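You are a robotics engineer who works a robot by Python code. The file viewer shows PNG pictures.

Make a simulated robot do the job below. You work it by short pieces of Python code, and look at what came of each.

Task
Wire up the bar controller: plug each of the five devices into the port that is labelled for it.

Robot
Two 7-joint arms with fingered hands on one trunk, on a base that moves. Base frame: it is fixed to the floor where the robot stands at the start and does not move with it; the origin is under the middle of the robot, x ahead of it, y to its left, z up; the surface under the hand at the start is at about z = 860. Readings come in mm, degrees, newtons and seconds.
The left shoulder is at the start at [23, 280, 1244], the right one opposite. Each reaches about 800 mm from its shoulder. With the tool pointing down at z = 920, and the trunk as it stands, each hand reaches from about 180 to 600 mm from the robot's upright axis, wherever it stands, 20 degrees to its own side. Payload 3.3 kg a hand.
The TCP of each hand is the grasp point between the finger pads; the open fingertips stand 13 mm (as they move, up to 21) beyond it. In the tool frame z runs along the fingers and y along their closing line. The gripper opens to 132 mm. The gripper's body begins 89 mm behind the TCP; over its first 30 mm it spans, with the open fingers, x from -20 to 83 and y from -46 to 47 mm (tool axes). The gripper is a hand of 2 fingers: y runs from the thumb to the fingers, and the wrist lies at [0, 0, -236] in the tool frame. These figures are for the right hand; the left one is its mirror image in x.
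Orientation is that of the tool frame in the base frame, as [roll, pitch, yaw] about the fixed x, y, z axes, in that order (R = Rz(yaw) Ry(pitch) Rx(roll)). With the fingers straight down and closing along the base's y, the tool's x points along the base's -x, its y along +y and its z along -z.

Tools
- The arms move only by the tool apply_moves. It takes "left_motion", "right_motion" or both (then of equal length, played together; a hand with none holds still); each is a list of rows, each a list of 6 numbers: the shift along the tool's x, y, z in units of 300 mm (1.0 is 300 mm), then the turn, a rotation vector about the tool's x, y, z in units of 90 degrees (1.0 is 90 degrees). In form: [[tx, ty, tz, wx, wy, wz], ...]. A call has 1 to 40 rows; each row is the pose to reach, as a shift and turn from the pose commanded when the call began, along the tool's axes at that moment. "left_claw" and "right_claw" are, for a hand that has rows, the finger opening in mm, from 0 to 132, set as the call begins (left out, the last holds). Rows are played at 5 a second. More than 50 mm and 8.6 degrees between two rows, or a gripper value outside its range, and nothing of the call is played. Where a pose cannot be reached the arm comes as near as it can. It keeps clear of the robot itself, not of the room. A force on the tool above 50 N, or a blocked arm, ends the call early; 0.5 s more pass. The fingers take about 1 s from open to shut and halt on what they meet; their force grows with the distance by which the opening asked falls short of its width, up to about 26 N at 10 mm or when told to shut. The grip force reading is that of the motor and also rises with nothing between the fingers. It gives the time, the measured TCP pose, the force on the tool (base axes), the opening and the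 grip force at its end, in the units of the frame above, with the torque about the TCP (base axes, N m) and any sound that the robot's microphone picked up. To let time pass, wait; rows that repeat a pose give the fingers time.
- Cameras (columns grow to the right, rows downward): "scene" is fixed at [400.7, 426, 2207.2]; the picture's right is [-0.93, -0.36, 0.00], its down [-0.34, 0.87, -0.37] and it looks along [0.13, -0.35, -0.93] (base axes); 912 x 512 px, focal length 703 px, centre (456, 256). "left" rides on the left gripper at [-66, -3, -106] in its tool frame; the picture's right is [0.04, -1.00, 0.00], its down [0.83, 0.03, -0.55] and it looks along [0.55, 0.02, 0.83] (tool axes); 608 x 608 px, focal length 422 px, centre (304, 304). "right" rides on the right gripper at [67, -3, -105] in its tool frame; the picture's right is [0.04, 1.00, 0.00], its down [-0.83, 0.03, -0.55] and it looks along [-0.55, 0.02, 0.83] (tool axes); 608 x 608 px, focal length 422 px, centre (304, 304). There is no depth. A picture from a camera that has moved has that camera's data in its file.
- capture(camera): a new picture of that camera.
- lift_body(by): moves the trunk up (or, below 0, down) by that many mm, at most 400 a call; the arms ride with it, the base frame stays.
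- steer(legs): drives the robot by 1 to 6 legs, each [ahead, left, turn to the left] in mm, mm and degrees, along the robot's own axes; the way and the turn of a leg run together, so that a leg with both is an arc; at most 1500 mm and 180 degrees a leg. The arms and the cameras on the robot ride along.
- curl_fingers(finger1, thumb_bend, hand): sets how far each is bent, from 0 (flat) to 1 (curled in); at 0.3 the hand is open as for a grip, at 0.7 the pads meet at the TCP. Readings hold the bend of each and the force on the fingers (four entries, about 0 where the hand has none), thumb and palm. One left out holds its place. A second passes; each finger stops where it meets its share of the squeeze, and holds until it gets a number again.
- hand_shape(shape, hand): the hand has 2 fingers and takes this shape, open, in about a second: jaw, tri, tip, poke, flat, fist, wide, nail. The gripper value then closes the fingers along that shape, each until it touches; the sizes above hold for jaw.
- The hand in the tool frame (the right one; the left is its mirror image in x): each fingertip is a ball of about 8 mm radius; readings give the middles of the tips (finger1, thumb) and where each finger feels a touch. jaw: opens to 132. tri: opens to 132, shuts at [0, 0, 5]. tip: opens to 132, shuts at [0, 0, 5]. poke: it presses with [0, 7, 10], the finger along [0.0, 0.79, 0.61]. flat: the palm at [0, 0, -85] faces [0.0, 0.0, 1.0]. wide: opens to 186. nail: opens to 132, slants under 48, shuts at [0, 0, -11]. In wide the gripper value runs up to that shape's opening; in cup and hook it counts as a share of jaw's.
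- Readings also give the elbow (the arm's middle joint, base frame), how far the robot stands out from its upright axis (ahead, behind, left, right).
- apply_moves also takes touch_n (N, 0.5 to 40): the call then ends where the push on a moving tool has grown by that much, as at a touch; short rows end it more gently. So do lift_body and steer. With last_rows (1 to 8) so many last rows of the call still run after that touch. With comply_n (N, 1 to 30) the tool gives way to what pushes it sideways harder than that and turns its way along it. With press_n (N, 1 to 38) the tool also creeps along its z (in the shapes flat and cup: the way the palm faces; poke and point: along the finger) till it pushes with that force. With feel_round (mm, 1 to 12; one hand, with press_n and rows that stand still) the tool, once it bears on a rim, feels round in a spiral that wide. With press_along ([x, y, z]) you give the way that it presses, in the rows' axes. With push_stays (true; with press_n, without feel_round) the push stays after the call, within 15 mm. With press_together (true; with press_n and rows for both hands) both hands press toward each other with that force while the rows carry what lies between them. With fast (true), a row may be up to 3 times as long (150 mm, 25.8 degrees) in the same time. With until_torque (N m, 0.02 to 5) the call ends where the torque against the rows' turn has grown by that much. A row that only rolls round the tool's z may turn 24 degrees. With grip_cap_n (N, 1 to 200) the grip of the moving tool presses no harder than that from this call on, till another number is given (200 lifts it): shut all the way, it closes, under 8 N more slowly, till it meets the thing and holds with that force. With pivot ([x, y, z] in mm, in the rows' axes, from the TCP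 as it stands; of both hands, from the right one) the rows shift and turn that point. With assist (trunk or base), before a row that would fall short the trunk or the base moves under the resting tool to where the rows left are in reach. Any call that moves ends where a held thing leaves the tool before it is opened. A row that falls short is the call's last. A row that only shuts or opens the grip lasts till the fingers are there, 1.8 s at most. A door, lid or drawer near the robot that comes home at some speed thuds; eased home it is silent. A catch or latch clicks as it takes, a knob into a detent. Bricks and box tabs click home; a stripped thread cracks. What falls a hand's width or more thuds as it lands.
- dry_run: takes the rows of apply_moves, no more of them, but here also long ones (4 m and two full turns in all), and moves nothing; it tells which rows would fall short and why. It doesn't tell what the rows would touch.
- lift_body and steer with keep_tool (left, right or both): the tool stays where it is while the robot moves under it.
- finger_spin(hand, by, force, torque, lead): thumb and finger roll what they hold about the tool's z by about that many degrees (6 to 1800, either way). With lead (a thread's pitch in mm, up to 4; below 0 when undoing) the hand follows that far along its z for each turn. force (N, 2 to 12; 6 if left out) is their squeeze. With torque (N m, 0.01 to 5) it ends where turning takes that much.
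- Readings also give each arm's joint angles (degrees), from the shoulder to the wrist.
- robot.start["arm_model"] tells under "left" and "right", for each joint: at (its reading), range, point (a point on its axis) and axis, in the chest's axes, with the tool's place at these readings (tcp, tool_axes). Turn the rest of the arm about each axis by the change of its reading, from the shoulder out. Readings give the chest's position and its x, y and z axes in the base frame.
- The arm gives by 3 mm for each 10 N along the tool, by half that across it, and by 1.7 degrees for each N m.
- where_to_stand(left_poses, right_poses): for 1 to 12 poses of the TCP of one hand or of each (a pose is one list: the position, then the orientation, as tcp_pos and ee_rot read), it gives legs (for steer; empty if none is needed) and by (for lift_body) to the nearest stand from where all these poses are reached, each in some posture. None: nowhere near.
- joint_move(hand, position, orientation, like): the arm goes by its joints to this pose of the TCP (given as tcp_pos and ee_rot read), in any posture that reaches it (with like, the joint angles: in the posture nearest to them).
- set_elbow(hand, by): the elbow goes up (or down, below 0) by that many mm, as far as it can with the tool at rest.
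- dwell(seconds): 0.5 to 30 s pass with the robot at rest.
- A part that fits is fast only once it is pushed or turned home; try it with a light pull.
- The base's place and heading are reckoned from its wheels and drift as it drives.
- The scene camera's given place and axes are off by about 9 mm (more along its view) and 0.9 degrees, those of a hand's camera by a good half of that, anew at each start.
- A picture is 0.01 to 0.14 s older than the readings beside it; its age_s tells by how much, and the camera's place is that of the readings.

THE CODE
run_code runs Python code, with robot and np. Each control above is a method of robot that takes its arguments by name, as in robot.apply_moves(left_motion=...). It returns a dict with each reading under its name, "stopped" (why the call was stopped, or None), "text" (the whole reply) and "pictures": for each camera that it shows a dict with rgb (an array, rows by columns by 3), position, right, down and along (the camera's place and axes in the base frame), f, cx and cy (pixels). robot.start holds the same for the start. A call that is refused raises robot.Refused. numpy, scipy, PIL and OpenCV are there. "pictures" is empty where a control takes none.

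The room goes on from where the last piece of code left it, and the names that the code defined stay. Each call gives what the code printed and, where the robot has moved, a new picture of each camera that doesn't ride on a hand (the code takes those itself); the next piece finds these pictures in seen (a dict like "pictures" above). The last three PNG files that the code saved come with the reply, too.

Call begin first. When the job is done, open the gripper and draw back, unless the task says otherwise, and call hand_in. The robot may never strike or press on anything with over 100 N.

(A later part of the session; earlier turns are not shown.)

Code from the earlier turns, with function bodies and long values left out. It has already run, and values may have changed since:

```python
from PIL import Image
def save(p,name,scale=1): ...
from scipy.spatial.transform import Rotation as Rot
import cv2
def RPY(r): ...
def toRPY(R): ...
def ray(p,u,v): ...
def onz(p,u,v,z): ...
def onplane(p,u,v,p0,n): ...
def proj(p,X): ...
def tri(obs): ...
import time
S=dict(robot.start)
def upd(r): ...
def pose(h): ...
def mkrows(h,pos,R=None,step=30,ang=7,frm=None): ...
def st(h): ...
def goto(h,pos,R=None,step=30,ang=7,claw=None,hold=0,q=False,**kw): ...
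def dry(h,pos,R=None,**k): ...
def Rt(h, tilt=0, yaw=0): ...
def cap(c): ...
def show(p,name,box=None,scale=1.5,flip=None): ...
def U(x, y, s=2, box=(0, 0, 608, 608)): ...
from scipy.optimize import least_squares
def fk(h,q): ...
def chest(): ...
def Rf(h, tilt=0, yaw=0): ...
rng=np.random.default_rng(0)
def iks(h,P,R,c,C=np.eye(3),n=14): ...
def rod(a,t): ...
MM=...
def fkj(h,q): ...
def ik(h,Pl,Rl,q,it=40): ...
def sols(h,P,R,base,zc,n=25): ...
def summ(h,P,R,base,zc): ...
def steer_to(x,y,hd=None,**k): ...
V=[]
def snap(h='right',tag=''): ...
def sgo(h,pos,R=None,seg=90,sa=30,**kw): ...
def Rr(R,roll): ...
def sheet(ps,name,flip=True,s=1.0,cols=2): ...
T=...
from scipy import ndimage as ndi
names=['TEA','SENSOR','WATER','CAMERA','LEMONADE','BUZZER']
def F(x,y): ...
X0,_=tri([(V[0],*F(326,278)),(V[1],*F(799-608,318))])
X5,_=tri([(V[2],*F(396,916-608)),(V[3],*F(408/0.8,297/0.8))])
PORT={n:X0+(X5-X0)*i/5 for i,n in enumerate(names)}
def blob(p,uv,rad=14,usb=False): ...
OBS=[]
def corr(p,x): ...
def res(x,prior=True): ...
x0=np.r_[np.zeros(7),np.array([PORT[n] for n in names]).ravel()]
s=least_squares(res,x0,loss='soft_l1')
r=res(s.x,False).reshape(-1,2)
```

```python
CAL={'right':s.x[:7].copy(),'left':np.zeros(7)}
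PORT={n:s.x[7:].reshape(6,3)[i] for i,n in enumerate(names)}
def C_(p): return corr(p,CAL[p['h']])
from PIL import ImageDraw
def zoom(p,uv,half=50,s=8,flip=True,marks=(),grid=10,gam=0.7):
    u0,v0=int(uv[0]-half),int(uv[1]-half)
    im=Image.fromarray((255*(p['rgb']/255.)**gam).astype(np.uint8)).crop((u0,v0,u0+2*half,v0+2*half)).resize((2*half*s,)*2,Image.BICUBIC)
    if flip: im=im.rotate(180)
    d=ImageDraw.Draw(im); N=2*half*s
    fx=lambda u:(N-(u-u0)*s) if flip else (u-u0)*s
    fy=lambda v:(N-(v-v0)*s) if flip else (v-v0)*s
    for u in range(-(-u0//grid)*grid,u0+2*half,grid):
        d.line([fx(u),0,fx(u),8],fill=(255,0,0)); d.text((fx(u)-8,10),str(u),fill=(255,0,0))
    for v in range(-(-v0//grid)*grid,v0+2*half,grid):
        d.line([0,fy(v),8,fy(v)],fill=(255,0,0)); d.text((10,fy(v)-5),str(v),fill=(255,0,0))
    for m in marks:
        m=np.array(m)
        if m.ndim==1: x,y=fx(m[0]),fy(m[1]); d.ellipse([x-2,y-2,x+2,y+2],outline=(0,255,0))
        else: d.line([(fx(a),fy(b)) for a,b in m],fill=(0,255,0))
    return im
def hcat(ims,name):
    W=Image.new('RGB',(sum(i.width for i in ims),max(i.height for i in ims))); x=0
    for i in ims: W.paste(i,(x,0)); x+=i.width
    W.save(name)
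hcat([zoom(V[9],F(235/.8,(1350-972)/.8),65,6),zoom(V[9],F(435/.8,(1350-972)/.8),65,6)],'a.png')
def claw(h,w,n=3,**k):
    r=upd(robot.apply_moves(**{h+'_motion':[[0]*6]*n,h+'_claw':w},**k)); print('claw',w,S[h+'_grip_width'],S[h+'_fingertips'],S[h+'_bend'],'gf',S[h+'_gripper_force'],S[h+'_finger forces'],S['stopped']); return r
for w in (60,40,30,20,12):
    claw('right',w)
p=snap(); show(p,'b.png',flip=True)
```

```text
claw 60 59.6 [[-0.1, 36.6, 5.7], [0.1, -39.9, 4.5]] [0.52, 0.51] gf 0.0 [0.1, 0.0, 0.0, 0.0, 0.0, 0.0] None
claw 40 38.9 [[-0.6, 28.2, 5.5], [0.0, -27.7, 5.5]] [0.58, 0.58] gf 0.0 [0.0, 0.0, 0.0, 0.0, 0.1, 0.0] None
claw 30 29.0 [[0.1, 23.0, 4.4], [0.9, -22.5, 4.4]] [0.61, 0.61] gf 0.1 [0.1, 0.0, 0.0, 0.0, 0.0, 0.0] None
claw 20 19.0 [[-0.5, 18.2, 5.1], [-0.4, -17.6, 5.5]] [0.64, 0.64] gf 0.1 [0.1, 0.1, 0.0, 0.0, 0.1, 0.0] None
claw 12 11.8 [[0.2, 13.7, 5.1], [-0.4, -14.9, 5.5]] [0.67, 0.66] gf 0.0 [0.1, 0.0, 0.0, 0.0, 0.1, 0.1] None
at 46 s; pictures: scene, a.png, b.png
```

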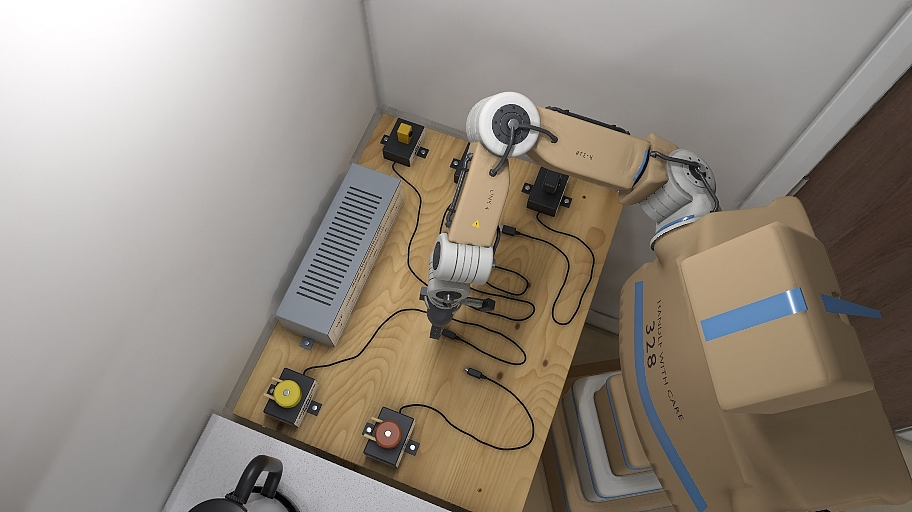

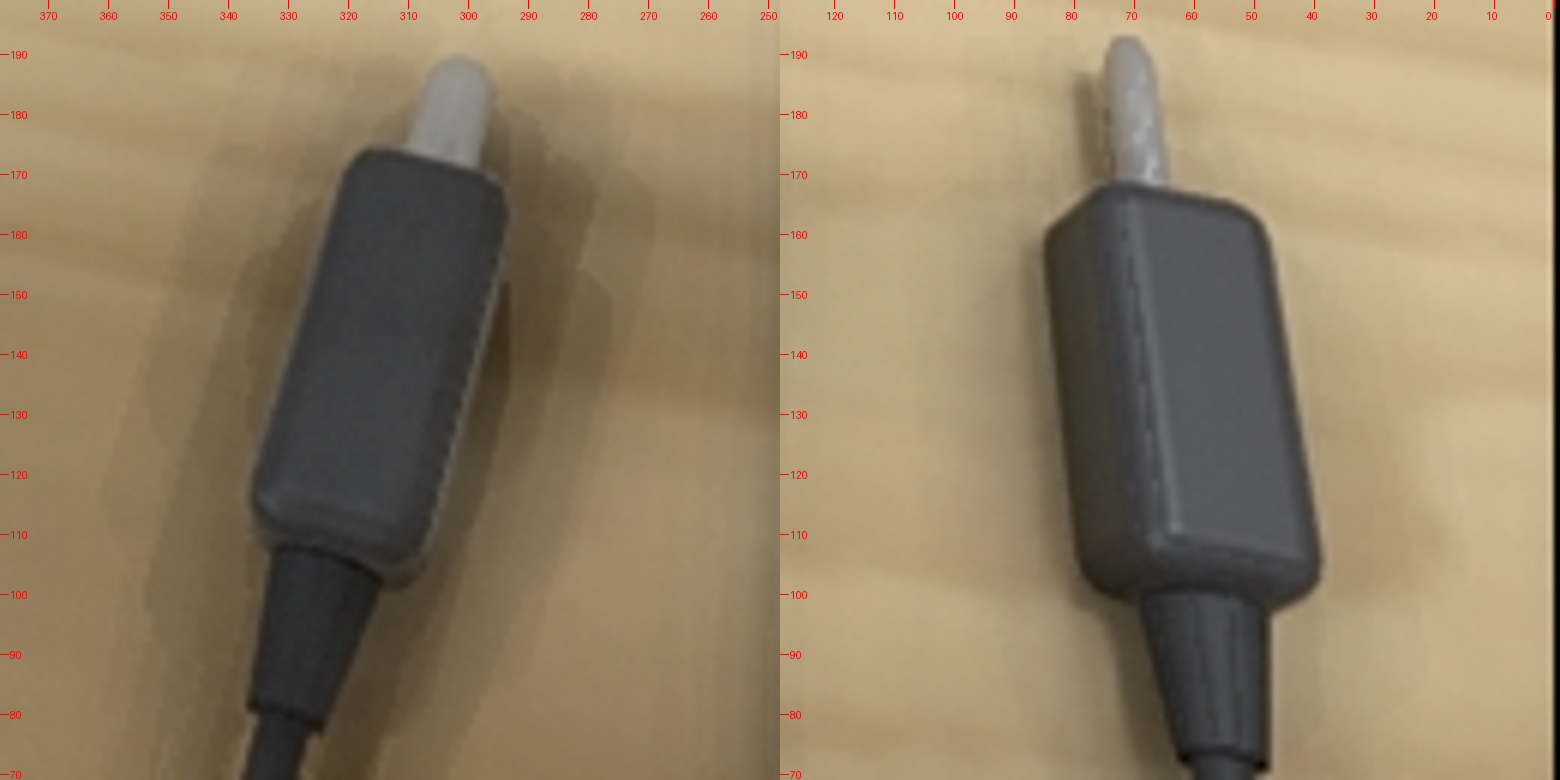

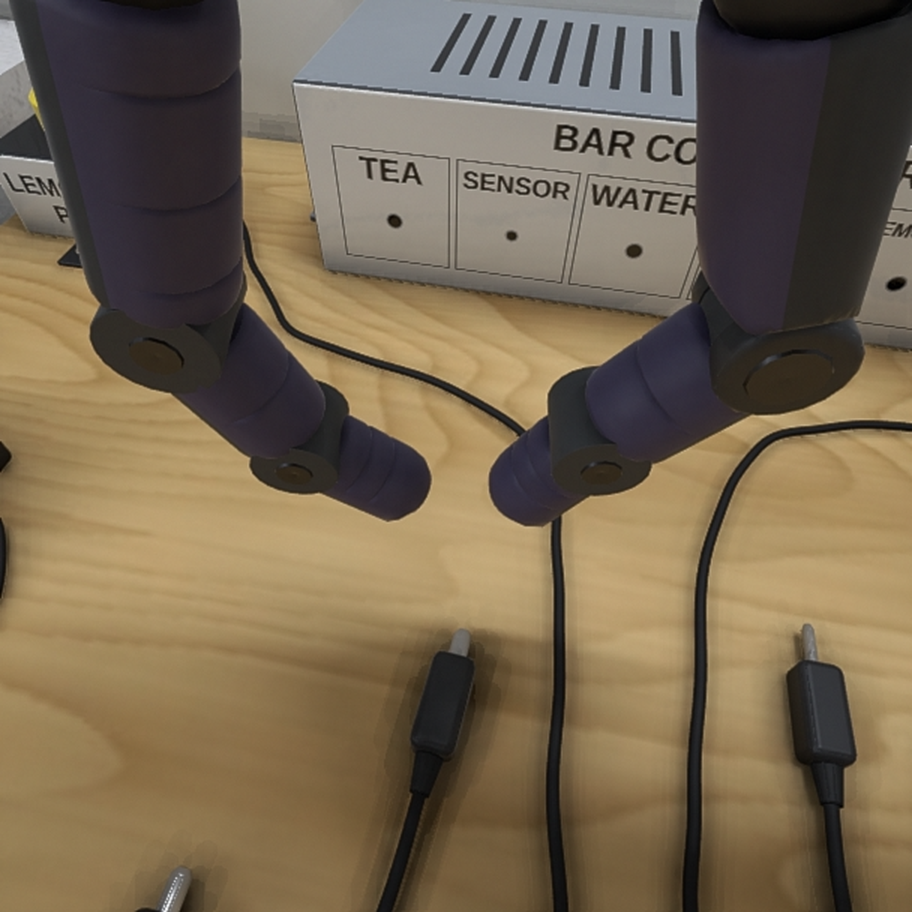

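```python
from scipy.spatial import ConvexHull
def projN(p,X):
    q=np.atleast_2d(X)-p['position']; z=q@p['along']
    return np.c_[p['cx']+p['f']*(q@p['right'])/z,p['cy']+p['f']*(q@p['down'])/z]
k=np.arange(160)+.5; ph=np.arccos(1-2*k/160); th=np.pi*(1+5**.5)*k
SPH=np.c_[np.cos(th)*np.sin(ph),np.sin(th)*np.sin(ph),np.cos(ph)]
ca=np.linspace(0,2*np.pi,32,endpoint=False); CIR=np.c_[0*ca,np.cos(ca),np.sin(ca)]
def parts(d):
    L,W,H,rc=d['L'],d['W'],d['H'],d['rc']
    body=np.concatenate([np.array([x,y,z])+rc*SPH for x in(-rc,-L+rc) for y in(-W/2+rc,W/2-rc) for z in(-H/2+rc,H/2-rc)])
    if 'pw' in d: pin=np.array([[x,y,z] for x in(0,d['Lp']) for y in(-d['pw']/2,d['pw']/2) for z in(-d['ph']/2,d['ph']/2)])
    else: pin=np.r_[d['rp']*CIR,[d['Lp']-d['rp'],0,0]+d['rp']*SPH]
    boot=np.r_[[-L,0,0]+d['rb']*CIR,[-L-d['Lb'],0,0]+d['rb2']*CIR]
    return [body,pin,boot]
def PR(d): return np.array([d['x'],d['y'],d['z']]),RPY([d['roll'],d['pitch'],d['yaw']])
def hulls(p,d):
    o,R=PR(d); out=[]
    for P in parts(d):
        uv=projN(p,o+P@R.T); out.append(uv[ConvexHull(uv).vertices])
    return out
def contour(h,step=2.0):
    hh=np.r_[h,h[:1]]; seg=np.diff(hh,axis=0); l=np.linalg.norm(seg,axis=1); cl=np.r_[0,np.cumsum(l)]
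    t=np.arange(0,cl[-1],step); i=np.minimum(np.searchsorted(cl,t,side='right')-1,len(seg)-1)
    pts=hh[i]+seg[i]*((t-cl[i])/l[i])[:,None]; n=np.c_[seg[i,1],-seg[i,0]]/l[i,None]
    return pts,n
def inside(h,pts,m=0):
    c=h.astype(np.float32); return np.array([cv2.pointPolygonTest(c,(float(a),float(b)),True)>-m for a,b in pts],bool)
def fingmask(p,tips):
    hs=[]
    return hs
def edges(p,d,W,excl=None,use=(0,1,2)):
    H=hulls(p,d); rgb=p['rgb'].astype(float); lum=rgb.mean(2); chrom=(rgb[...,0]-rgb[...,2])/(rgb.sum(2)+30)*600
    out=[]
    for k in use:
        pts,n=contour(H[k]); ok=(pts>W+3).all(1)&(pts<605-W).all(1)
        for j in range(3):
            if j!=k: ok&=~inside(H[j],pts,2)
        if k==2:
            o,R=PR(d); e=projN(p,o+R@[-d['L']-d['Lb']-2,0,0])[0]; f=projN(p,o+R@[-d['L'],0,0])[0]; ax=(e-f)/np.linalg.norm(e-f); ok&=np.abs(n@ax)<0.5
        if excl is not None: ok&=~excl(p,pts)
        pts,n=pts[ok],n[ok]; t=np.arange(-W,W+.01,.25); img=chrom if k==1 else lum
        for a,b in zip(pts,n):
            xy=a+t[:,None]*b-.5; g=ndi.gaussian_filter1d(ndi.map_coordinates(img,[xy[:,1],xy[:,0]],order=1),2,order=1,mode='nearest')*4
            i=np.argmax(g)
            if g[i]>(8 if k==1 else 10) and 0<i<len(t)-1: out.append((k,a+t[i]*b,b))
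    return out
def fitplug(views,ds,free,shared=(),Ws=(8,5,3,2),excl=None,shift=0,use=(0,1,2)):
    # ds: list of plug dicts; free: per-plug keys; shared: keys common to all
    ds=[dict(d) for d in ds]; sh=np.zeros((len(views),2))
    for W in Ws:
        Q=[dict(p,cx=p['cx']+sh[i,0],cy=p['cy']+sh[i,1]) for i,p in enumerate(views)]
        E=[[edges(p,d,W,excl,use) for p in Q] for d in ds]
        A=[[[(np.array([e[1] for e in Ep if e[0]==k]).reshape(-1,2),np.array([e[2] for e in Ep if e[0]==k]).reshape(-1,2)) for k in range(3)] for Ep in Ed] for Ed in E]
        x0=np.array([d[k] for d in ds for k in free]+[ds[0][k] for k in shared]+(list(sh.ravel()) if shift else []),float)
        def un(x):
            o=[dict(d) for d in ds]; i=0
            for d in o:
                for k in free: d[k]=x[i]; i+=1
            for k in shared:
                for d in o: d[k]=x[i]
                i+=1
            return o,(x[i:].reshape(-1,2) if shift else sh)
        def f(x):
            o,s_=un(x); r=[]
            for d,Ad in zip(o,A):
                oo,R=PR(d); PP=[oo+P@R.T for P in parts(d)]
                for i,(p,Ap) in enumerate(zip(views,Ad)):
                    for k in range(3):
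                        pts,n=Ap[k]
                        if len(pts): r.append(((projN(p,PP[k])+s_[i])@n.T).max(0)-(pts*n).sum(1))
            return np.r_[np.concatenate(r),(s_.ravel()/shift if shift else []),(x-x0)*0.05]
        s=least_squares(f,x0,loss='soft_l1',f_scale=0.5,max_nfev=25); ds,sh=un(s.x)
    print('n',len(s.fun),'med',np.round(np.median(np.abs(s.fun)),2),'shift',np.round(sh,1).tolist() if shift else '')
    return ds
def ov(p,d,half=60,s=6,flip=True):
    o,R=PR(d); return zoom(p,projN(p,o+R@[-12,0,0])[0],half,s,flip,[np.r_[h,h[:1]] for h in hulls(p,d)],grid=20)
def pd(d): print({k:round(float(v),2) for k,v in d.items()})
q9=C_(V[9])
def init(q,uvf,uvb,**k):
    a=onz(q,*uvf,866.5); b=onz(q,*uvb,866.5)
    d=dict(L=30,W=13,H=13,rc=2.5,rp=2.75,Lp=11,rb=4,rb2=3,Lb=11,roll=0,pitch=0); d.update(k)
    ax=(a-b)/np.linalg.norm(a-b); o=a-ax*d['Lp']
    d.update(x=o[0],y=o[1],z=o[2],yaw=np.degrees(np.arctan2(ax[1],ax[0]))); return d
dL=init(q9,(300,190),(330,80)); dS=init(q9,(72,193),(55,72),rp=1.75,Lp=14); pd(dL);pd(dS)
vs=[C_(V[i]) for i in (0,7,8,9)]
t0=time.time()
dL,dS=fitplug(vs,[dL,dS],['x','y','z','yaw'],Ws=(8,5),shift=1)
dL,dS=fitplug(vs,[dL,dS],['x','y','z','yaw','L','W','H','rp','Lp'],['rc','rb','rb2'],Ws=(4,3,2),shift=1)
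pd(dL);pd(dS);print(time.time()-t0)
hcat([ov(p,dL,s=4) for p in vs],'a.png'); hcat([ov(p,dS,s=4) for p in vs[1:]],'b.png')
```

```text
{'L': 30.0, 'W': 13.0, 'H': 13.0, 'rc': 2.5, 'rp': 2.75, 'Lp': 11.0, 'rb': 4.0, 'rb2': 3.0, 'Lb': 11.0, 'roll': 0.0, 'pitch': 0.0, 'x': 554.28, 'y': 60.73, 'z': 866.5, 'yaw': -3.31}
{'L': 30.0, 'W': 13.0, 'H': 13.0, 'rc': 2.5, 'rp': 1.75, 'Lp': 14.0, 'rb': 4.0, 'rb2': 3.0, 'Lb': 11.0, 'roll': 0.0, 'pitch': 0.0, 'x': 574.64, 'y': -44.96, 'z': 866.5, 'yaw': -0.66}
n 759 med 0.75 shift [[-0.4, -1.3], [-0.0, 0.1], [-1.5, -0.7], [1.0, 0.8]]
n 755 med 0.17 shift [[-0.2, -1.1], [3.4, 0.8], [-1.3, -1.5], [2.6, 1.1]]
{'L': 26.91, 'W': 11.97, 'H': 13.19, 'rc': 2.56, 'rp': 2.52, 'Lp': 9.33, 'rb': 3.77, 'rb2': 2.43, 'Lb': 11.0, 'roll': 0.0, 'pitch': 0.0, 'x': 553.18, 'y': 59.22, 'z': 870.1, 'yaw': -3.71}
{'L': 27.0, 'W': 12.34, 'H': 12.19, 'rc': 2.56, 'rp': 1.44, 'Lp': 13.11, 'rb': 3.77, 'rb2': 2.43, 'Lb': 11.0, 'roll': 0.0, 'pitch': 0.0, 'x': 572.33, 'y': -44.47, 'z': 869.95, 'yaw': -1.13}
5.7967188358306885
at 46 s; pictures: a.png, b.png
```

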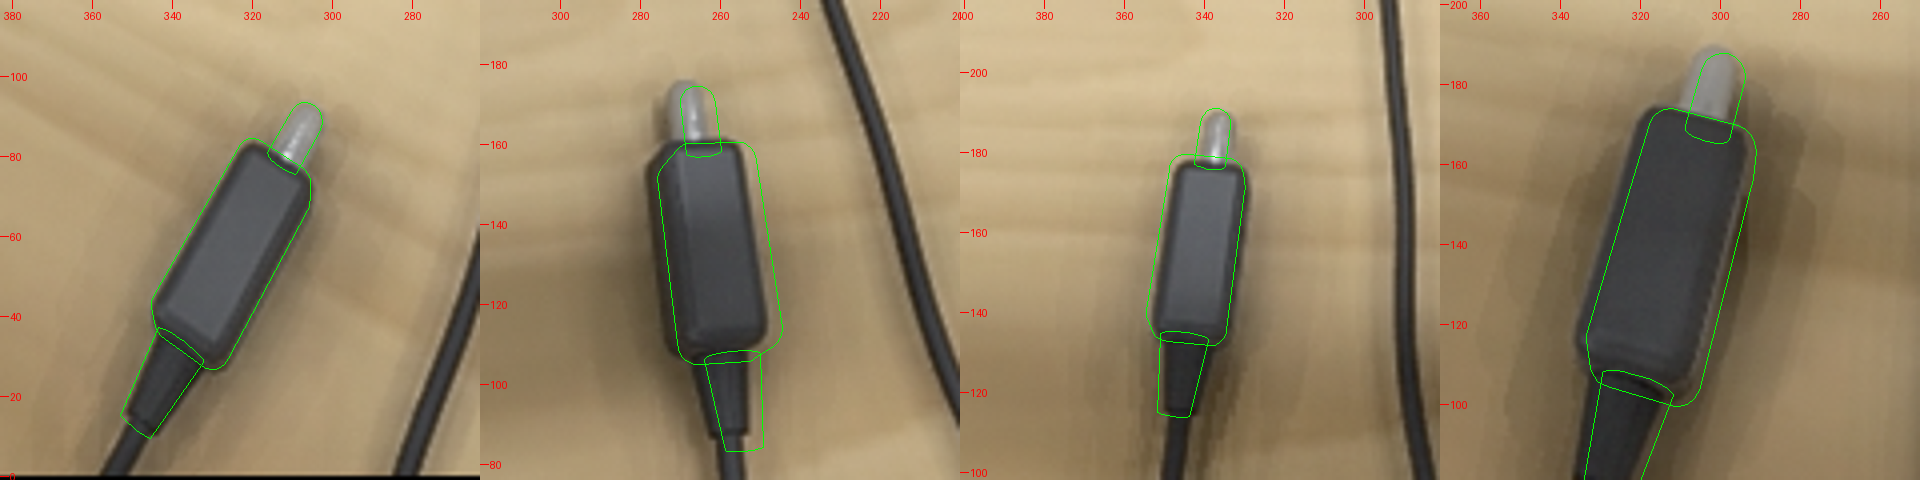

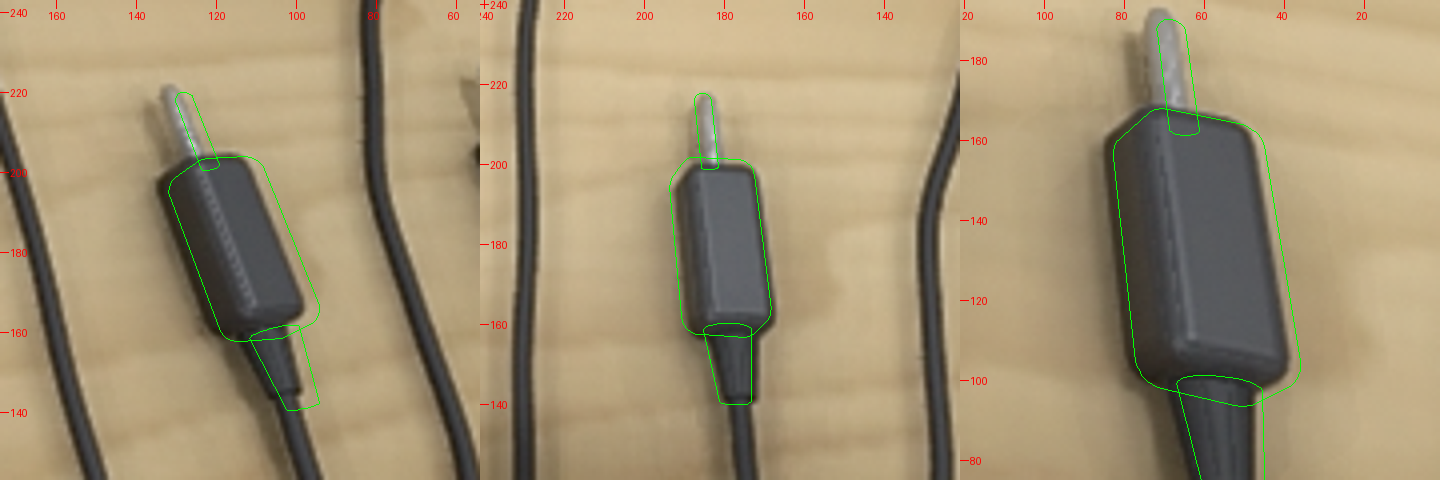

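```python
def sweep(h,P,R,base=None,zc=None,seed=None):
    base=base or S['robot x, y, heading']; zc=zc or S['chest position'][2]
    C=Rot.from_euler('z',base[2],degrees=True).as_matrix()@Rot.from_euler('y',1.05,degrees=True).as_matrix(); c=np.array([base[0],base[1],zc])+C@[7,0,0]
    Pl,Rl=C.T@(np.array(P)-c),C.T@R; lo,hi=MM[h]['lim'].T; q0=np.array(seed if seed is not None else S[h+'_joint angles'])
    s=ik(h,Pl,Rl,q0,it=150)
    for k in range(15):
        if s is not None: break
        s=ik(h,Pl,Rl,q0+rng.normal(0,15,7),it=80)
    if s is None: return []
    out=[(s[0],c+C@s[1][3])]
    for sg in (1,-1):
        q=s[0].copy(); prev=None
        for k in range(80):
            n=np.linalg.svd(fkj(h,q)[3])[2][-1]
            if prev is None: n=n*sg*np.sign(n[2])
            elif n@prev<0: n=-n
            prev=n; q2=q+3*n
            if (q2<lo+2).any() or (q2>hi-2).any(): break
            t=ik(h,Pl,Rl,q2)
            if t is None: break
            q=t[0]; e=(q.copy(),c+C@t[1][3]); out=out+[e] if sg>0 else [e]+out
    return out
def psw(nm,*a,**k):
    o=sweep(*a,**k)
    print(nm,'none' if not o else ' .. '.join('e%s q%s'%(np.round(o[i][1]).astype(int).tolist(),np.round(o[i][0]).astype(int).tolist()) for i in (0,-1)))
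T=dict(pS=[559,-44,874],oS=[722,72,901],pB=[559,-110,874],oB=[722,-144,901],pL=[540,60,874],oL=[722,-90,901],pU=[505,-192,874],oC=[722,-36,901],pT=[465,116,874],oT=[722,126,901])
for t in (10,20):
    for k,P in T.items(): psw('%d %s'%(t,k),'right',P,Rt('right',t))
```

```text
10 pS e[537, -180, 1319] q[113, 32, -144, 119, -48, -11, 108] .. e[541, -236, 1216] q[85, 46, -99, 116, -82, -19, 100]
10 oS e[519, -62, 1273] q[101, 9, -144, 52, -48, 28, 84] .. e[485, -75, 1100] q[56, 4, 6, 49, -55, -98, -13]
10 pB e[530, -262, 1305] q[114, 48, -145, 125, -52, -16, 97] .. e[519, -305, 1212] q[81, 60, -95, 123, -82, -22, 93]
10 oB e[532, -257, 1301] q[113, 47, -144, 83, -50, 10, 66] .. e[528, -284, 1213] q[80, 55, -82, 74, -81, -13, 47]
10 pL e[507, -65, 1331] q[113, 8, -144, 107, -41, 0, 122] .. e[540, -126, 1222] q[88, 24, -102, 102, -81, -15, 108]
10 oL e[539, -211, 1304] q[111, 38, -144, 80, -48, 12, 73] .. e[540, -241, 1213] q[82, 47, -83, 70, -82, -14, 52]
10 pU e[478, -372, 1264] q[115, 74, -143, 139, -64, -27, 88] .. e[461, -389, 1209] q[63, 79, -81, 139, -82, -27, 89]
10 oC e[541, -163, 1301] q[108, 29, -143, 75, -48, 16, 79] .. e[545, -191, 1214] q[83, 37, -85, 62, -82, -14, 54]
10 pT e[449, 11, 1343] q[116, -11, -144, 108, -36, 3, 140] .. e[513, -47, 1228] q[89, 8, -105, 102, -81, -13, 125]
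10 oT none
20 pS e[537, -153, 1312] q[110, 27, -144, 126, -53, -26, 120] .. e[545, -209, 1228] q[90, 40, -110, 124, -81, -31, 115]
20 oS e[521, -73, 1293] q[105, 11, -144, 69, -46, 10, 94] .. e[531, -110, 1186] q[77, 20, -71, 53, -82, -36, 56]
20 pB e[536, -242, 1296] q[111, 44, -145, 132, -56, -33, 108] .. e[526, -289, 1219] q[86, 56, -107, 131, -81, -35, 106]
20 oB e[524, -281, 1301] q[115, 52, -144, 96, -47, -8, 71] .. e[510, -312, 1181] q[65, 60, -62, 89, -82, -29, 52]
20 pL e[493, -37, 1327] q[112, 2, -144, 113, -48, -12, 133] .. e[534, -98, 1233] q[91, 18, -110, 109, -81, -24, 122]
20 oL e[536, -229, 1308] q[113, 42, -144, 93, -46, -5, 79] .. e[529, -269, 1190] q[73, 52, -73, 85, -82, -29, 59]
20 pU none
20 oC e[539, -176, 1309] q[111, 31, -144, 88, -46, -2, 86] .. e[541, -220, 1196] q[78, 42, -79, 79, -81, -28, 63]
20 pT e[413, 42, 1340] q[117, -20, -144, 111, -42, -4, 151] .. e[489, -9, 1248] q[94, -1, -114, 106, -81, -17, 139]
20 oT e[499, -25, 1266] q[100, 0, -144, 52, -49, 18, 92] .. e[462, -64, 1076] q[50, 2, -14, 59, -24, -93, -27]
at 46 s; pictures: none, as the robot has not moved
```

```python
JACK=dict(L=27,W=12.2,H=12.2,rc=2.5,rp=1.6,Lp=13.3,rb=3.8,rb2=2.5,Lb=10)
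dS.update(JACK)
def gpt(d,back=13): o,R=PR(d); return o-R[:,0]*back
def tcpfor(g,R): return np.array(g,float)-5*R[:,2]
claw('right',22)
R=Rt('right',20,dS['yaw']); g=gpt(dS)
sgo('right',tcpfor(g+[0,0,70],R),R,seg=60); a=snap()
sgo('right',tcpfor(g+[0,0,30],R),R); b=snap()
show(b,'a.png',flip=True)
hcat([ov(C_(a),dS,80,5),ov(C_(b),dS,80,5)],'b.png')
```

```text
claw 22 21.7 [[-0.5, 19.0, 5.1], [0.1, -20.0, 4.7]] [0.63, 0.63] gf 0.1 [0.0, 0.0, 0.0, 0.0, 0.0, 0.0] None
right [557.3, -44.5, 944.5] [180.0, 19.8, 178.6] elbow [533.5, -190.7, 1339.6] q [116.7, 34.4, -127.8, 133.9, -71.1, -15.9, 126.0]
right [556.4, -42.1, 903.3] [-179.9, 20.3, 179.1] elbow [542.8, -177.1, 1305.5] q [108.8, 32.6, -129.7, 130.3, -69.1, -23.6, 124.9]
at 49 s; pictures: scene, a.png, b.png
```

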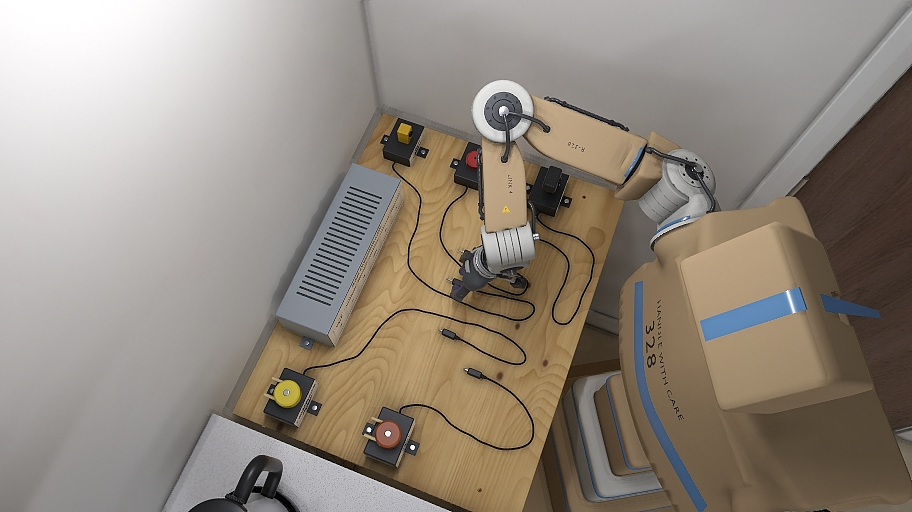

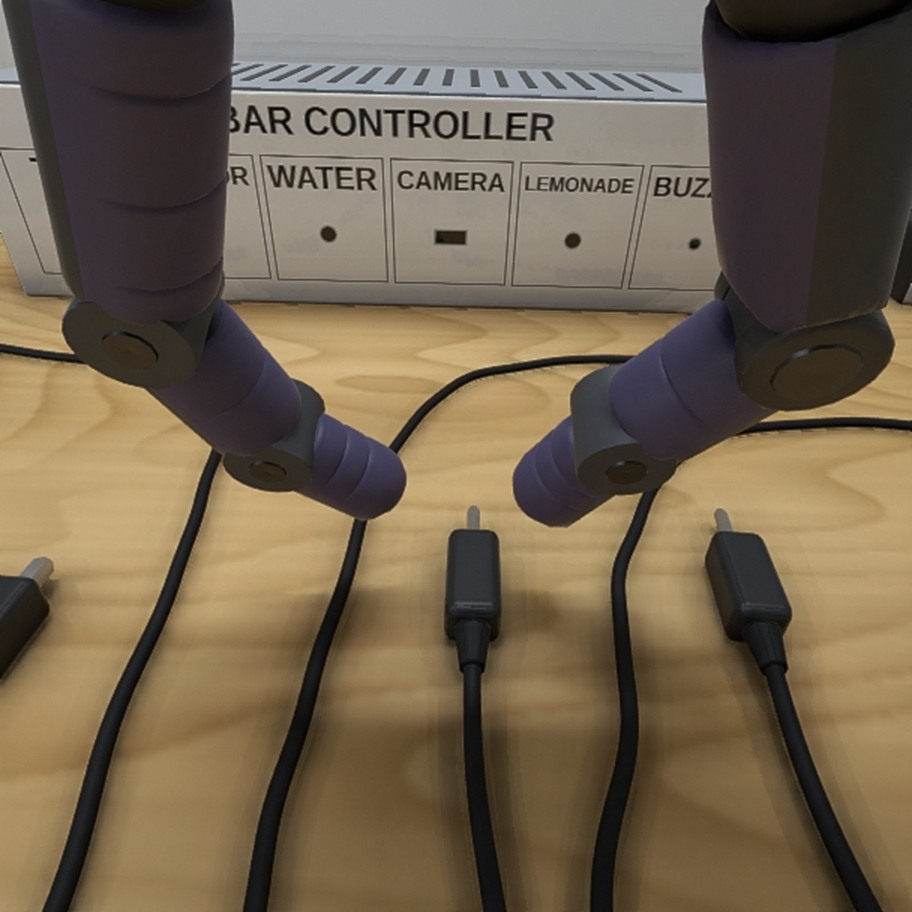

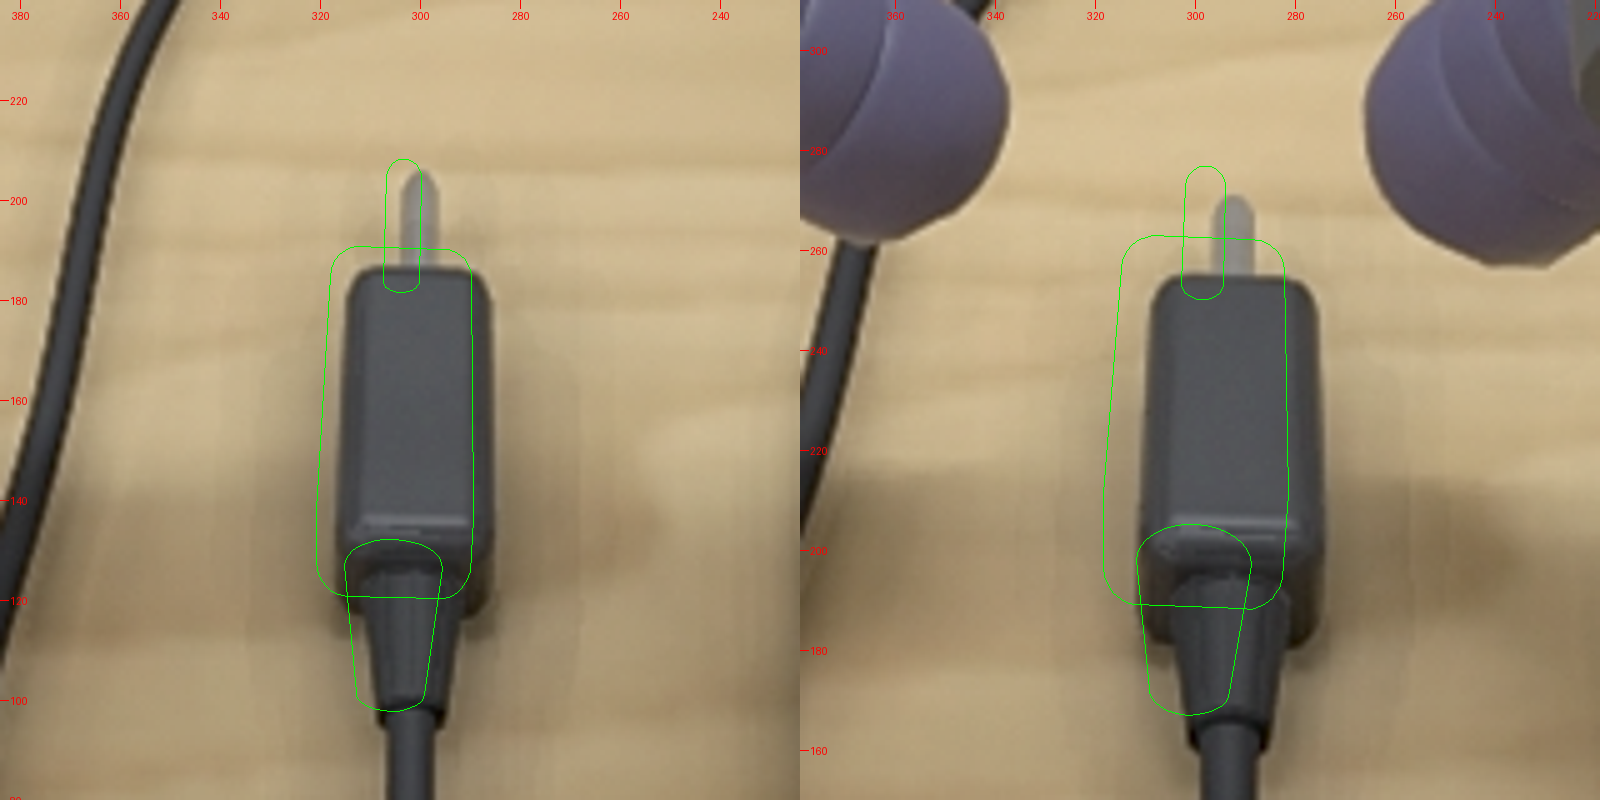

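```python
print('tips pred',[proj(C_(b),b['tcp']+b['R']@np.array(t)) for t in S['right_fingertips']])
DC=dict(L=27,W=12.2,H=12.2,rc=2.5,rp=2.6,Lp=9.5,rb=3.8,rb2=2.5,Lb=10)
dL.update(DC); dS['z']=dL['z']=868
dB=init(C_(V[8]),F((1388-972)/.8,(800-486)/.8),F((1397-972)/.8,(860-486)/.8),**JACK)
def shiftobs(p,d,Ws=(10,6,3,2)):
    c=gpt(d); uv=proj(p,c)
    if not((uv>35).all() and (uv<572).all()): return None
    sh=np.zeros(2)
    for W in Ws:
        q=dict(p,cx=p['cx']+sh[0],cy=p['cy']+sh[1]); E=edges(q,d,W,use=(0,))
        if len(E)<25: return None
        pts=np.array([e[1] for e in E]); n=np.array([e[2] for e in E]); o,R=PR(d); uvs=projN(q,o+parts(d)[0]@R.T)
        r0=(uvs@n.T).max(0)-(pts*n).sum(1); s=least_squares(lambda x:r0+n@x[:2]+x[2],np.zeros(3),loss='soft_l1',f_scale=.4); sh+=s.x[:2]
    if np.median(np.abs(s.fun))>0.45: return None
    return uv+sh
OB=[]
for i,p in enumerate(V):
    q=C_(p)
    for j,n in enumerate(names):
        bb=blob(q,proj(q,PORT[n]),rad=6)
        if bb is not None: OB.append((i,j,bb[0],bb[1]))
    for j,d in enumerate((dS,dL,dB)):
        o=shiftobs(q,d)
        if o is not None: OB.append((i,6+j,o[0],o[1]))
print([(o[0],o[1]) for o in OB if o[1]>5])
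def vcorr(q,e):
    q=dict(q); Rm=Rot.from_rotvec(np.radians(e[3:])).as_matrix(); w=q['tcp']-236*q['R'][:,2]
    q['position']=w+Rm@(q['position']-w)+e[:3]
    for k in('right','down','along'): q[k]=Rm@q[k]
    return q
NV=len(V)
def res2(x):
    X=x[7:34].reshape(9,3); E=x[34:].reshape(NV,6)
    Q=[vcorr(corr(p,x[:7]),e) for p,e in zip(V,E)]
    r=np.concatenate([proj(Q[i],X[j])-[u,v] for i,j,u,v in OB])/0.25
    return np.r_[r,x[:3]/5,x[3:6]/0.6,x[6]/0.3,E[:,:3].ravel()/0.6,E[:,3:].ravel()/0.15]
x0=np.r_[CAL['right'],np.array([PORT[n] for n in names]+[gpt(d) for d in(dS,dL,dB)]).ravel(),np.zeros(6*NV)]
s2=least_squares(res2,x0,loss='soft_l1'); print(s2.x[:7]); print(s2.x[7:34].reshape(9,3)); print(s2.x[34:].reshape(NV,6))
print(np.sqrt(np.diag(np.linalg.inv(s2.jac.T@s2.jac)))[:13]); print('rms px',np.sqrt(np.mean(s2.fun[:2*len(OB)]**2))*.25)
print('tips pred',[proj(corr(b,s2.x[:7]),b['tcp']+b['R']@np.array(t)) for t in S['right_fingertips']])
```

```text
tips pred [array([363.58, 293.17]), array([239.77, 288.32])]
[(0, 7), (7, 6), (7, 7), (8, 6), (8, 7), (8, 8), (9, 6), (9, 7), (10, 6), (10, 7), (11, 6), (11, 8), (12, 6), (12, 8)]
[ 2.59 -1.31 -3.41 -0.03 -0.69  0.15 -0.08]
[[ 737.66  125.15  894.06]
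 [ 737.45   71.1   894.  ]
 [ 737.23   17.13  894.03]
 [ 737.02  -36.88  893.95]
 [ 736.83  -90.8   893.93]
 [ 736.47 -144.64  893.94]
 [ 559.87  -46.    866.26]
 [ 540.57   60.08  866.75]
 [ 561.23 -111.97  866.22]]
[[ 0.01  0.21  0.3   0.08 -0.06 -0.  ]
 [ 0.06 -0.21 -0.23 -0.03  0.03 -0.05]
 [-0.14 -0.09  0.2  -0.03  0.   -0.01]
 [-0.21  0.08  0.13  0.01  0.04  0.02]
 [ 0.11 -0.09 -0.26 -0.04  0.02 -0.02]
 [-0.21  0.25  0.04 -0.02  0.06  0.02]
 [-0.11 -0.26  0.48 -0.07 -0.04 -0.04]
 [-0.24  0.1   0.47 -0.03  0.05 -0.01]
 [ 0.3   0.95  0.53 -0.02 -0.08  0.  ]
 [-0.19 -1.16 -1.14  0.02  0.04 -0.06]
 [-0.09 -0.2  -0.83  0.01  0.04 -0.04]
 [ 0.22 -0.25 -0.37  0.05 -0.04  0.13]
 [ 0.81  0.75 -0.    0.04 -0.01  0.02]]
[1.31 1.83 1.69 0.2  0.2  0.21 0.26 1.55 1.44 2.3  1.48 1.38 2.21]
rms px 0.05893728499680292
tips pred [array([364.07, 292.9 ]), array([240.16, 287.93])]
at 49 s; pictures: none, as the robot has not moved
```

```python
CAL['right']=s2.x[:7].copy(); XX=s2.x[7:34].reshape(9,3); PORT={n:XX[i] for i,n in enumerate(names)}
for d,X in zip((dS,dL,dB),XX[6:]):
    e=X-gpt(d); d['x']+=e[0]; d['y']+=e[1]; d['z']=866.3
def fine(h,pos,R,tol=0.4,n=3,**k):
    for i in range(n):
        p0,R0=pose(h); e=np.linalg.norm(p0-pos); a=np.degrees(Rot.from_matrix(R0.T@R).magnitude())
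        if e<tol and a<0.3: break
        goto(h,pos,R,step=15,hold=1,q=True,**k)
        if S['stopped']: break
    print('fine err',pose(h)[0]-pos,end=' '); st(h)
dS,=fitplug([C_(b)],[dS],['x','y','yaw'],Ws=(6,3,2)); pd(dS)
R=Rt('right',20,dS['yaw']); g=gpt(dS)
fine('right',tcpfor([g[0],g[1],884],R),R); c=snap()
def ballex(p,pts):
    m=np.zeros(len(pts),bool)
    for t in p['tips']:
        X=p['tcp']+p['R']@np.array(t); uv=proj(p,X); rr=p['f']*8.6/np.linalg.norm(X-p['position'])
        m|=np.linalg.norm(pts-uv+[0,3],axis=1)<rr+4
    return m
_snap=snap
def snap(h='right',tag=''):
    p=_snap(h,tag); p['tips']=S[h+'_fingertips']; return p
c['tips']=S['right_fingertips']
dS,=fitplug([C_(c)],[dS],['x','y','yaw'],Ws=(6,3,2),excl=ballex); pd(dS)
hcat([ov(C_(c),dS,100,5)],'a.png')
```

```text
n 118 med 0.6 shift 
{'L': 27.0, 'W': 12.2, 'H': 12.2, 'rc': 2.5, 'rp': 1.6, 'Lp': 13.3, 'rb': 3.8, 'rb2': 2.5, 'Lb': 10.0, 'roll': 0.0, 'pitch': 0.0, 'x': 571.91, 'y': -47.38, 'z': 866.3, 'yaw': -1.87}
fine err [-0.3  0.2  1.5] right t 51.2 pos [556.9, -46.7, 890.2] rot [179.9, 19.8, 178.3] F [0.6, -0.7, -0.4] T [0.01, 0.0, 0.0] w 21.8 gf 0.0 stopped None
n 121 med 0.46 shift 
{'L': 27.0, 'W': 12.2, 'H': 12.2, 'rc': 2.5, 'rp': 1.6, 'Lp': 13.3, 'rb': 3.8, 'rb2': 2.5, 'Lb': 10.0, 'roll': 0.0, 'pitch': 0.0, 'x': 571.26, 'y': -47.26, 'z': 866.3, 'yaw': -1.54}
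at 51 s; pictures: scene, a.png
```

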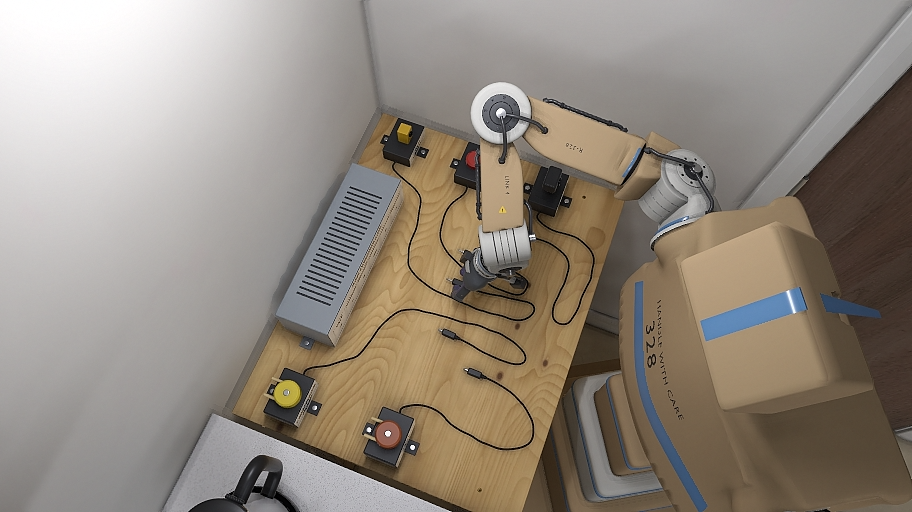

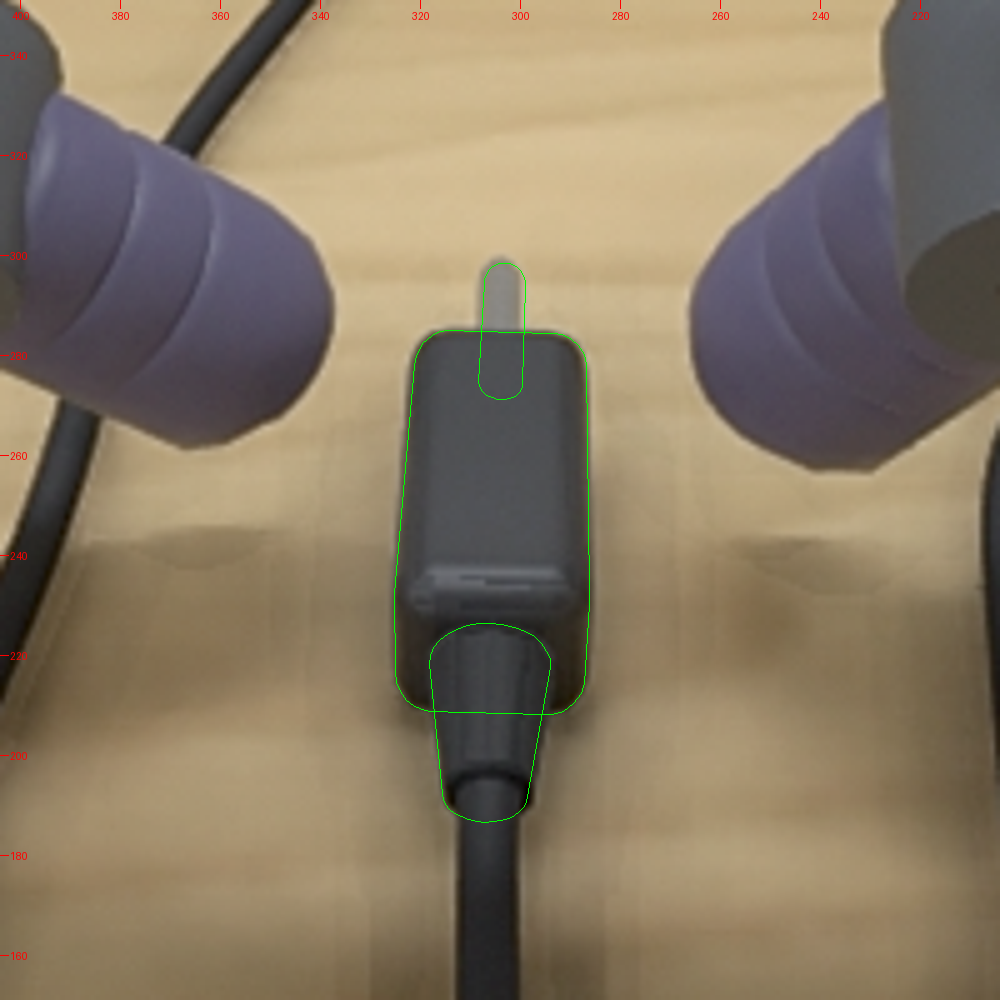

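```python
g=gpt(dS)
r=goto('right',tcpfor([g[0],g[1],864],R),R,step=1.5,touch_n=3)
print(r['text'][:600]); print(S['right_finger forces'],S['right_fingertips'])
c=snap(); hcat([ov(C_(c),dS,100,5)],'a.png')
```

```text
right t 54.2 pos [558.1, -48.7, 875.3] rot [-179.8, 20.4, 178.3] F [0.0, 0.3, 0.9] T [0.02, 0.0, 0.02] w 22.2 gf 0.1 stopped stopped in row 12 (right hand): the force on the tool changed by as much as was asked; the commanded pose now lies on the row's line, as far along as the tool got
time: 54.2
left_tcp_pos: [280.0, 438.1, 1181.8]
left_ee_rot: [179.9, -0.1, 30.2]
left_wrist_force: [0.5, -0.2, 0.9]
left_torque: [-0.03, 0.0, -0.02]
left_grip_width: 132.0
left_gripper_force: 0.0
left_shape: jaw
left_bend: [0.3, 0.3]
left_finger forces: [0.1, 0.0, 0.0, 0.0, 0.0, 0.1]
left_fingertips: [[0.0, 73.8, 4.8], [0.2, -75.0, 4.5]]
left_joint angles: [150.8, 24.1, -125.7, 101.5, -74.6, 50.5, 66.7]
left_elbow: [55.1, 459.6, 1476.1]
right_tcp_pos: [558.1, -48.7, 875.3]
right_ee_rot: [-179.8, 20.4, 178.3]
right_wrist_force: [0.0, 0.3, 0.9]
right_torque: [0.02, 0.0, 0.02]
right_grip_width: 2
[0.7, 0.0, 0.0, 0.1, 0.8, 0.0] [[-0.5, 19.0, 5.1], [0.1, -20.0, 4.7]]
at 54 s; pictures: scene, a.png
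```

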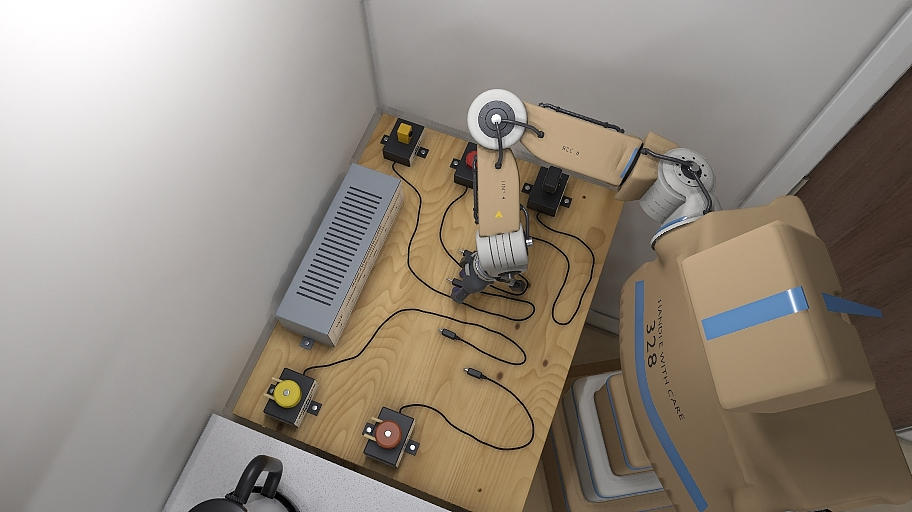

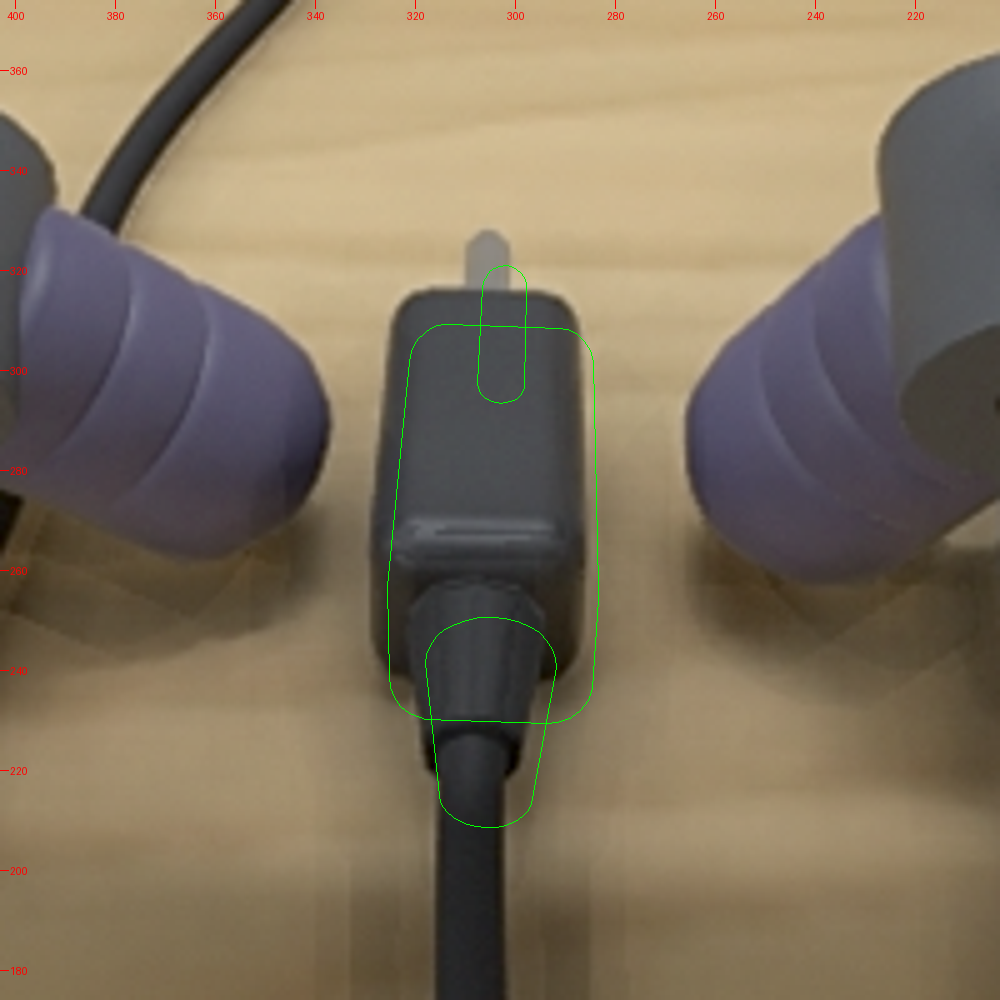

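```python
def intool(p,d):
    o,R=PR(d); Rl=p['R'].T@R; return p['R'].T@(o-p['tcp']),Rl
def balls(p): return p['tcp']+p['R']@np.array([0,0,5.])
d1=dict(dS); d1['z']=balls(c)[2]-8+6.1
d1,=fitplug([C_(c)],[d1],['x','y','yaw'],Ws=(8,4,2),excl=ballex); pd(d1)
d2,=fitplug([C_(c)],[d1],['x','y','z','yaw'],Ws=(3,2),excl=ballex); pd(d2)
d3,=fitplug([C_(c)],[d1],['x','y','yaw','L','W','Lp','rp','rb','rb2','rc'],Ws=(3,2),excl=ballex); pd(d3)
print('balls',balls(c),'rel',balls(c)-PR(d1)[0])
hcat([ov(C_(c),d1,70,6),ov(C_(c),d3,70,6)],'a.png')
```

```text
n 123 med 0.26 shift 
{'L': 27.0, 'W': 12.2, 'H': 12.2, 'rc': 2.5, 'rp': 1.6, 'Lp': 13.3, 'rb': 3.8, 'rb2': 2.5, 'Lb': 10.0, 'roll': 0.0, 'pitch': 0.0, 'x': 571.89, 'y': -46.03, 'z': 868.71, 'yaw': -0.76}
n 121 med 0.38 shift 
{'L': 27.0, 'W': 12.2, 'H': 12.2, 'rc': 2.5, 'rp': 1.6, 'Lp': 13.3, 'rb': 3.8, 'rb2': 2.5, 'Lb': 10.0, 'roll': 0.0, 'pitch': 0.0, 'x': 570.68, 'y': -46.19, 'z': 869.66, 'yaw': -1.28}
n 124 med 0.09 shift 
{'L': 27.57, 'W': 12.6, 'H': 12.2, 'rc': 2.95, 'rp': 1.27, 'Lp': 12.73, 'rb': 3.83, 'rb2': 2.59, 'Lb': 10.0, 'roll': 0.0, 'pitch': 0.0, 'x': 572.33, 'y': -46.12, 'z': 868.71, 'yaw': -1.01}
balls [559.84 -48.77 870.61] rel [-12.05  -2.73   1.9 ]
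at 54 s; pictures: a.png
```

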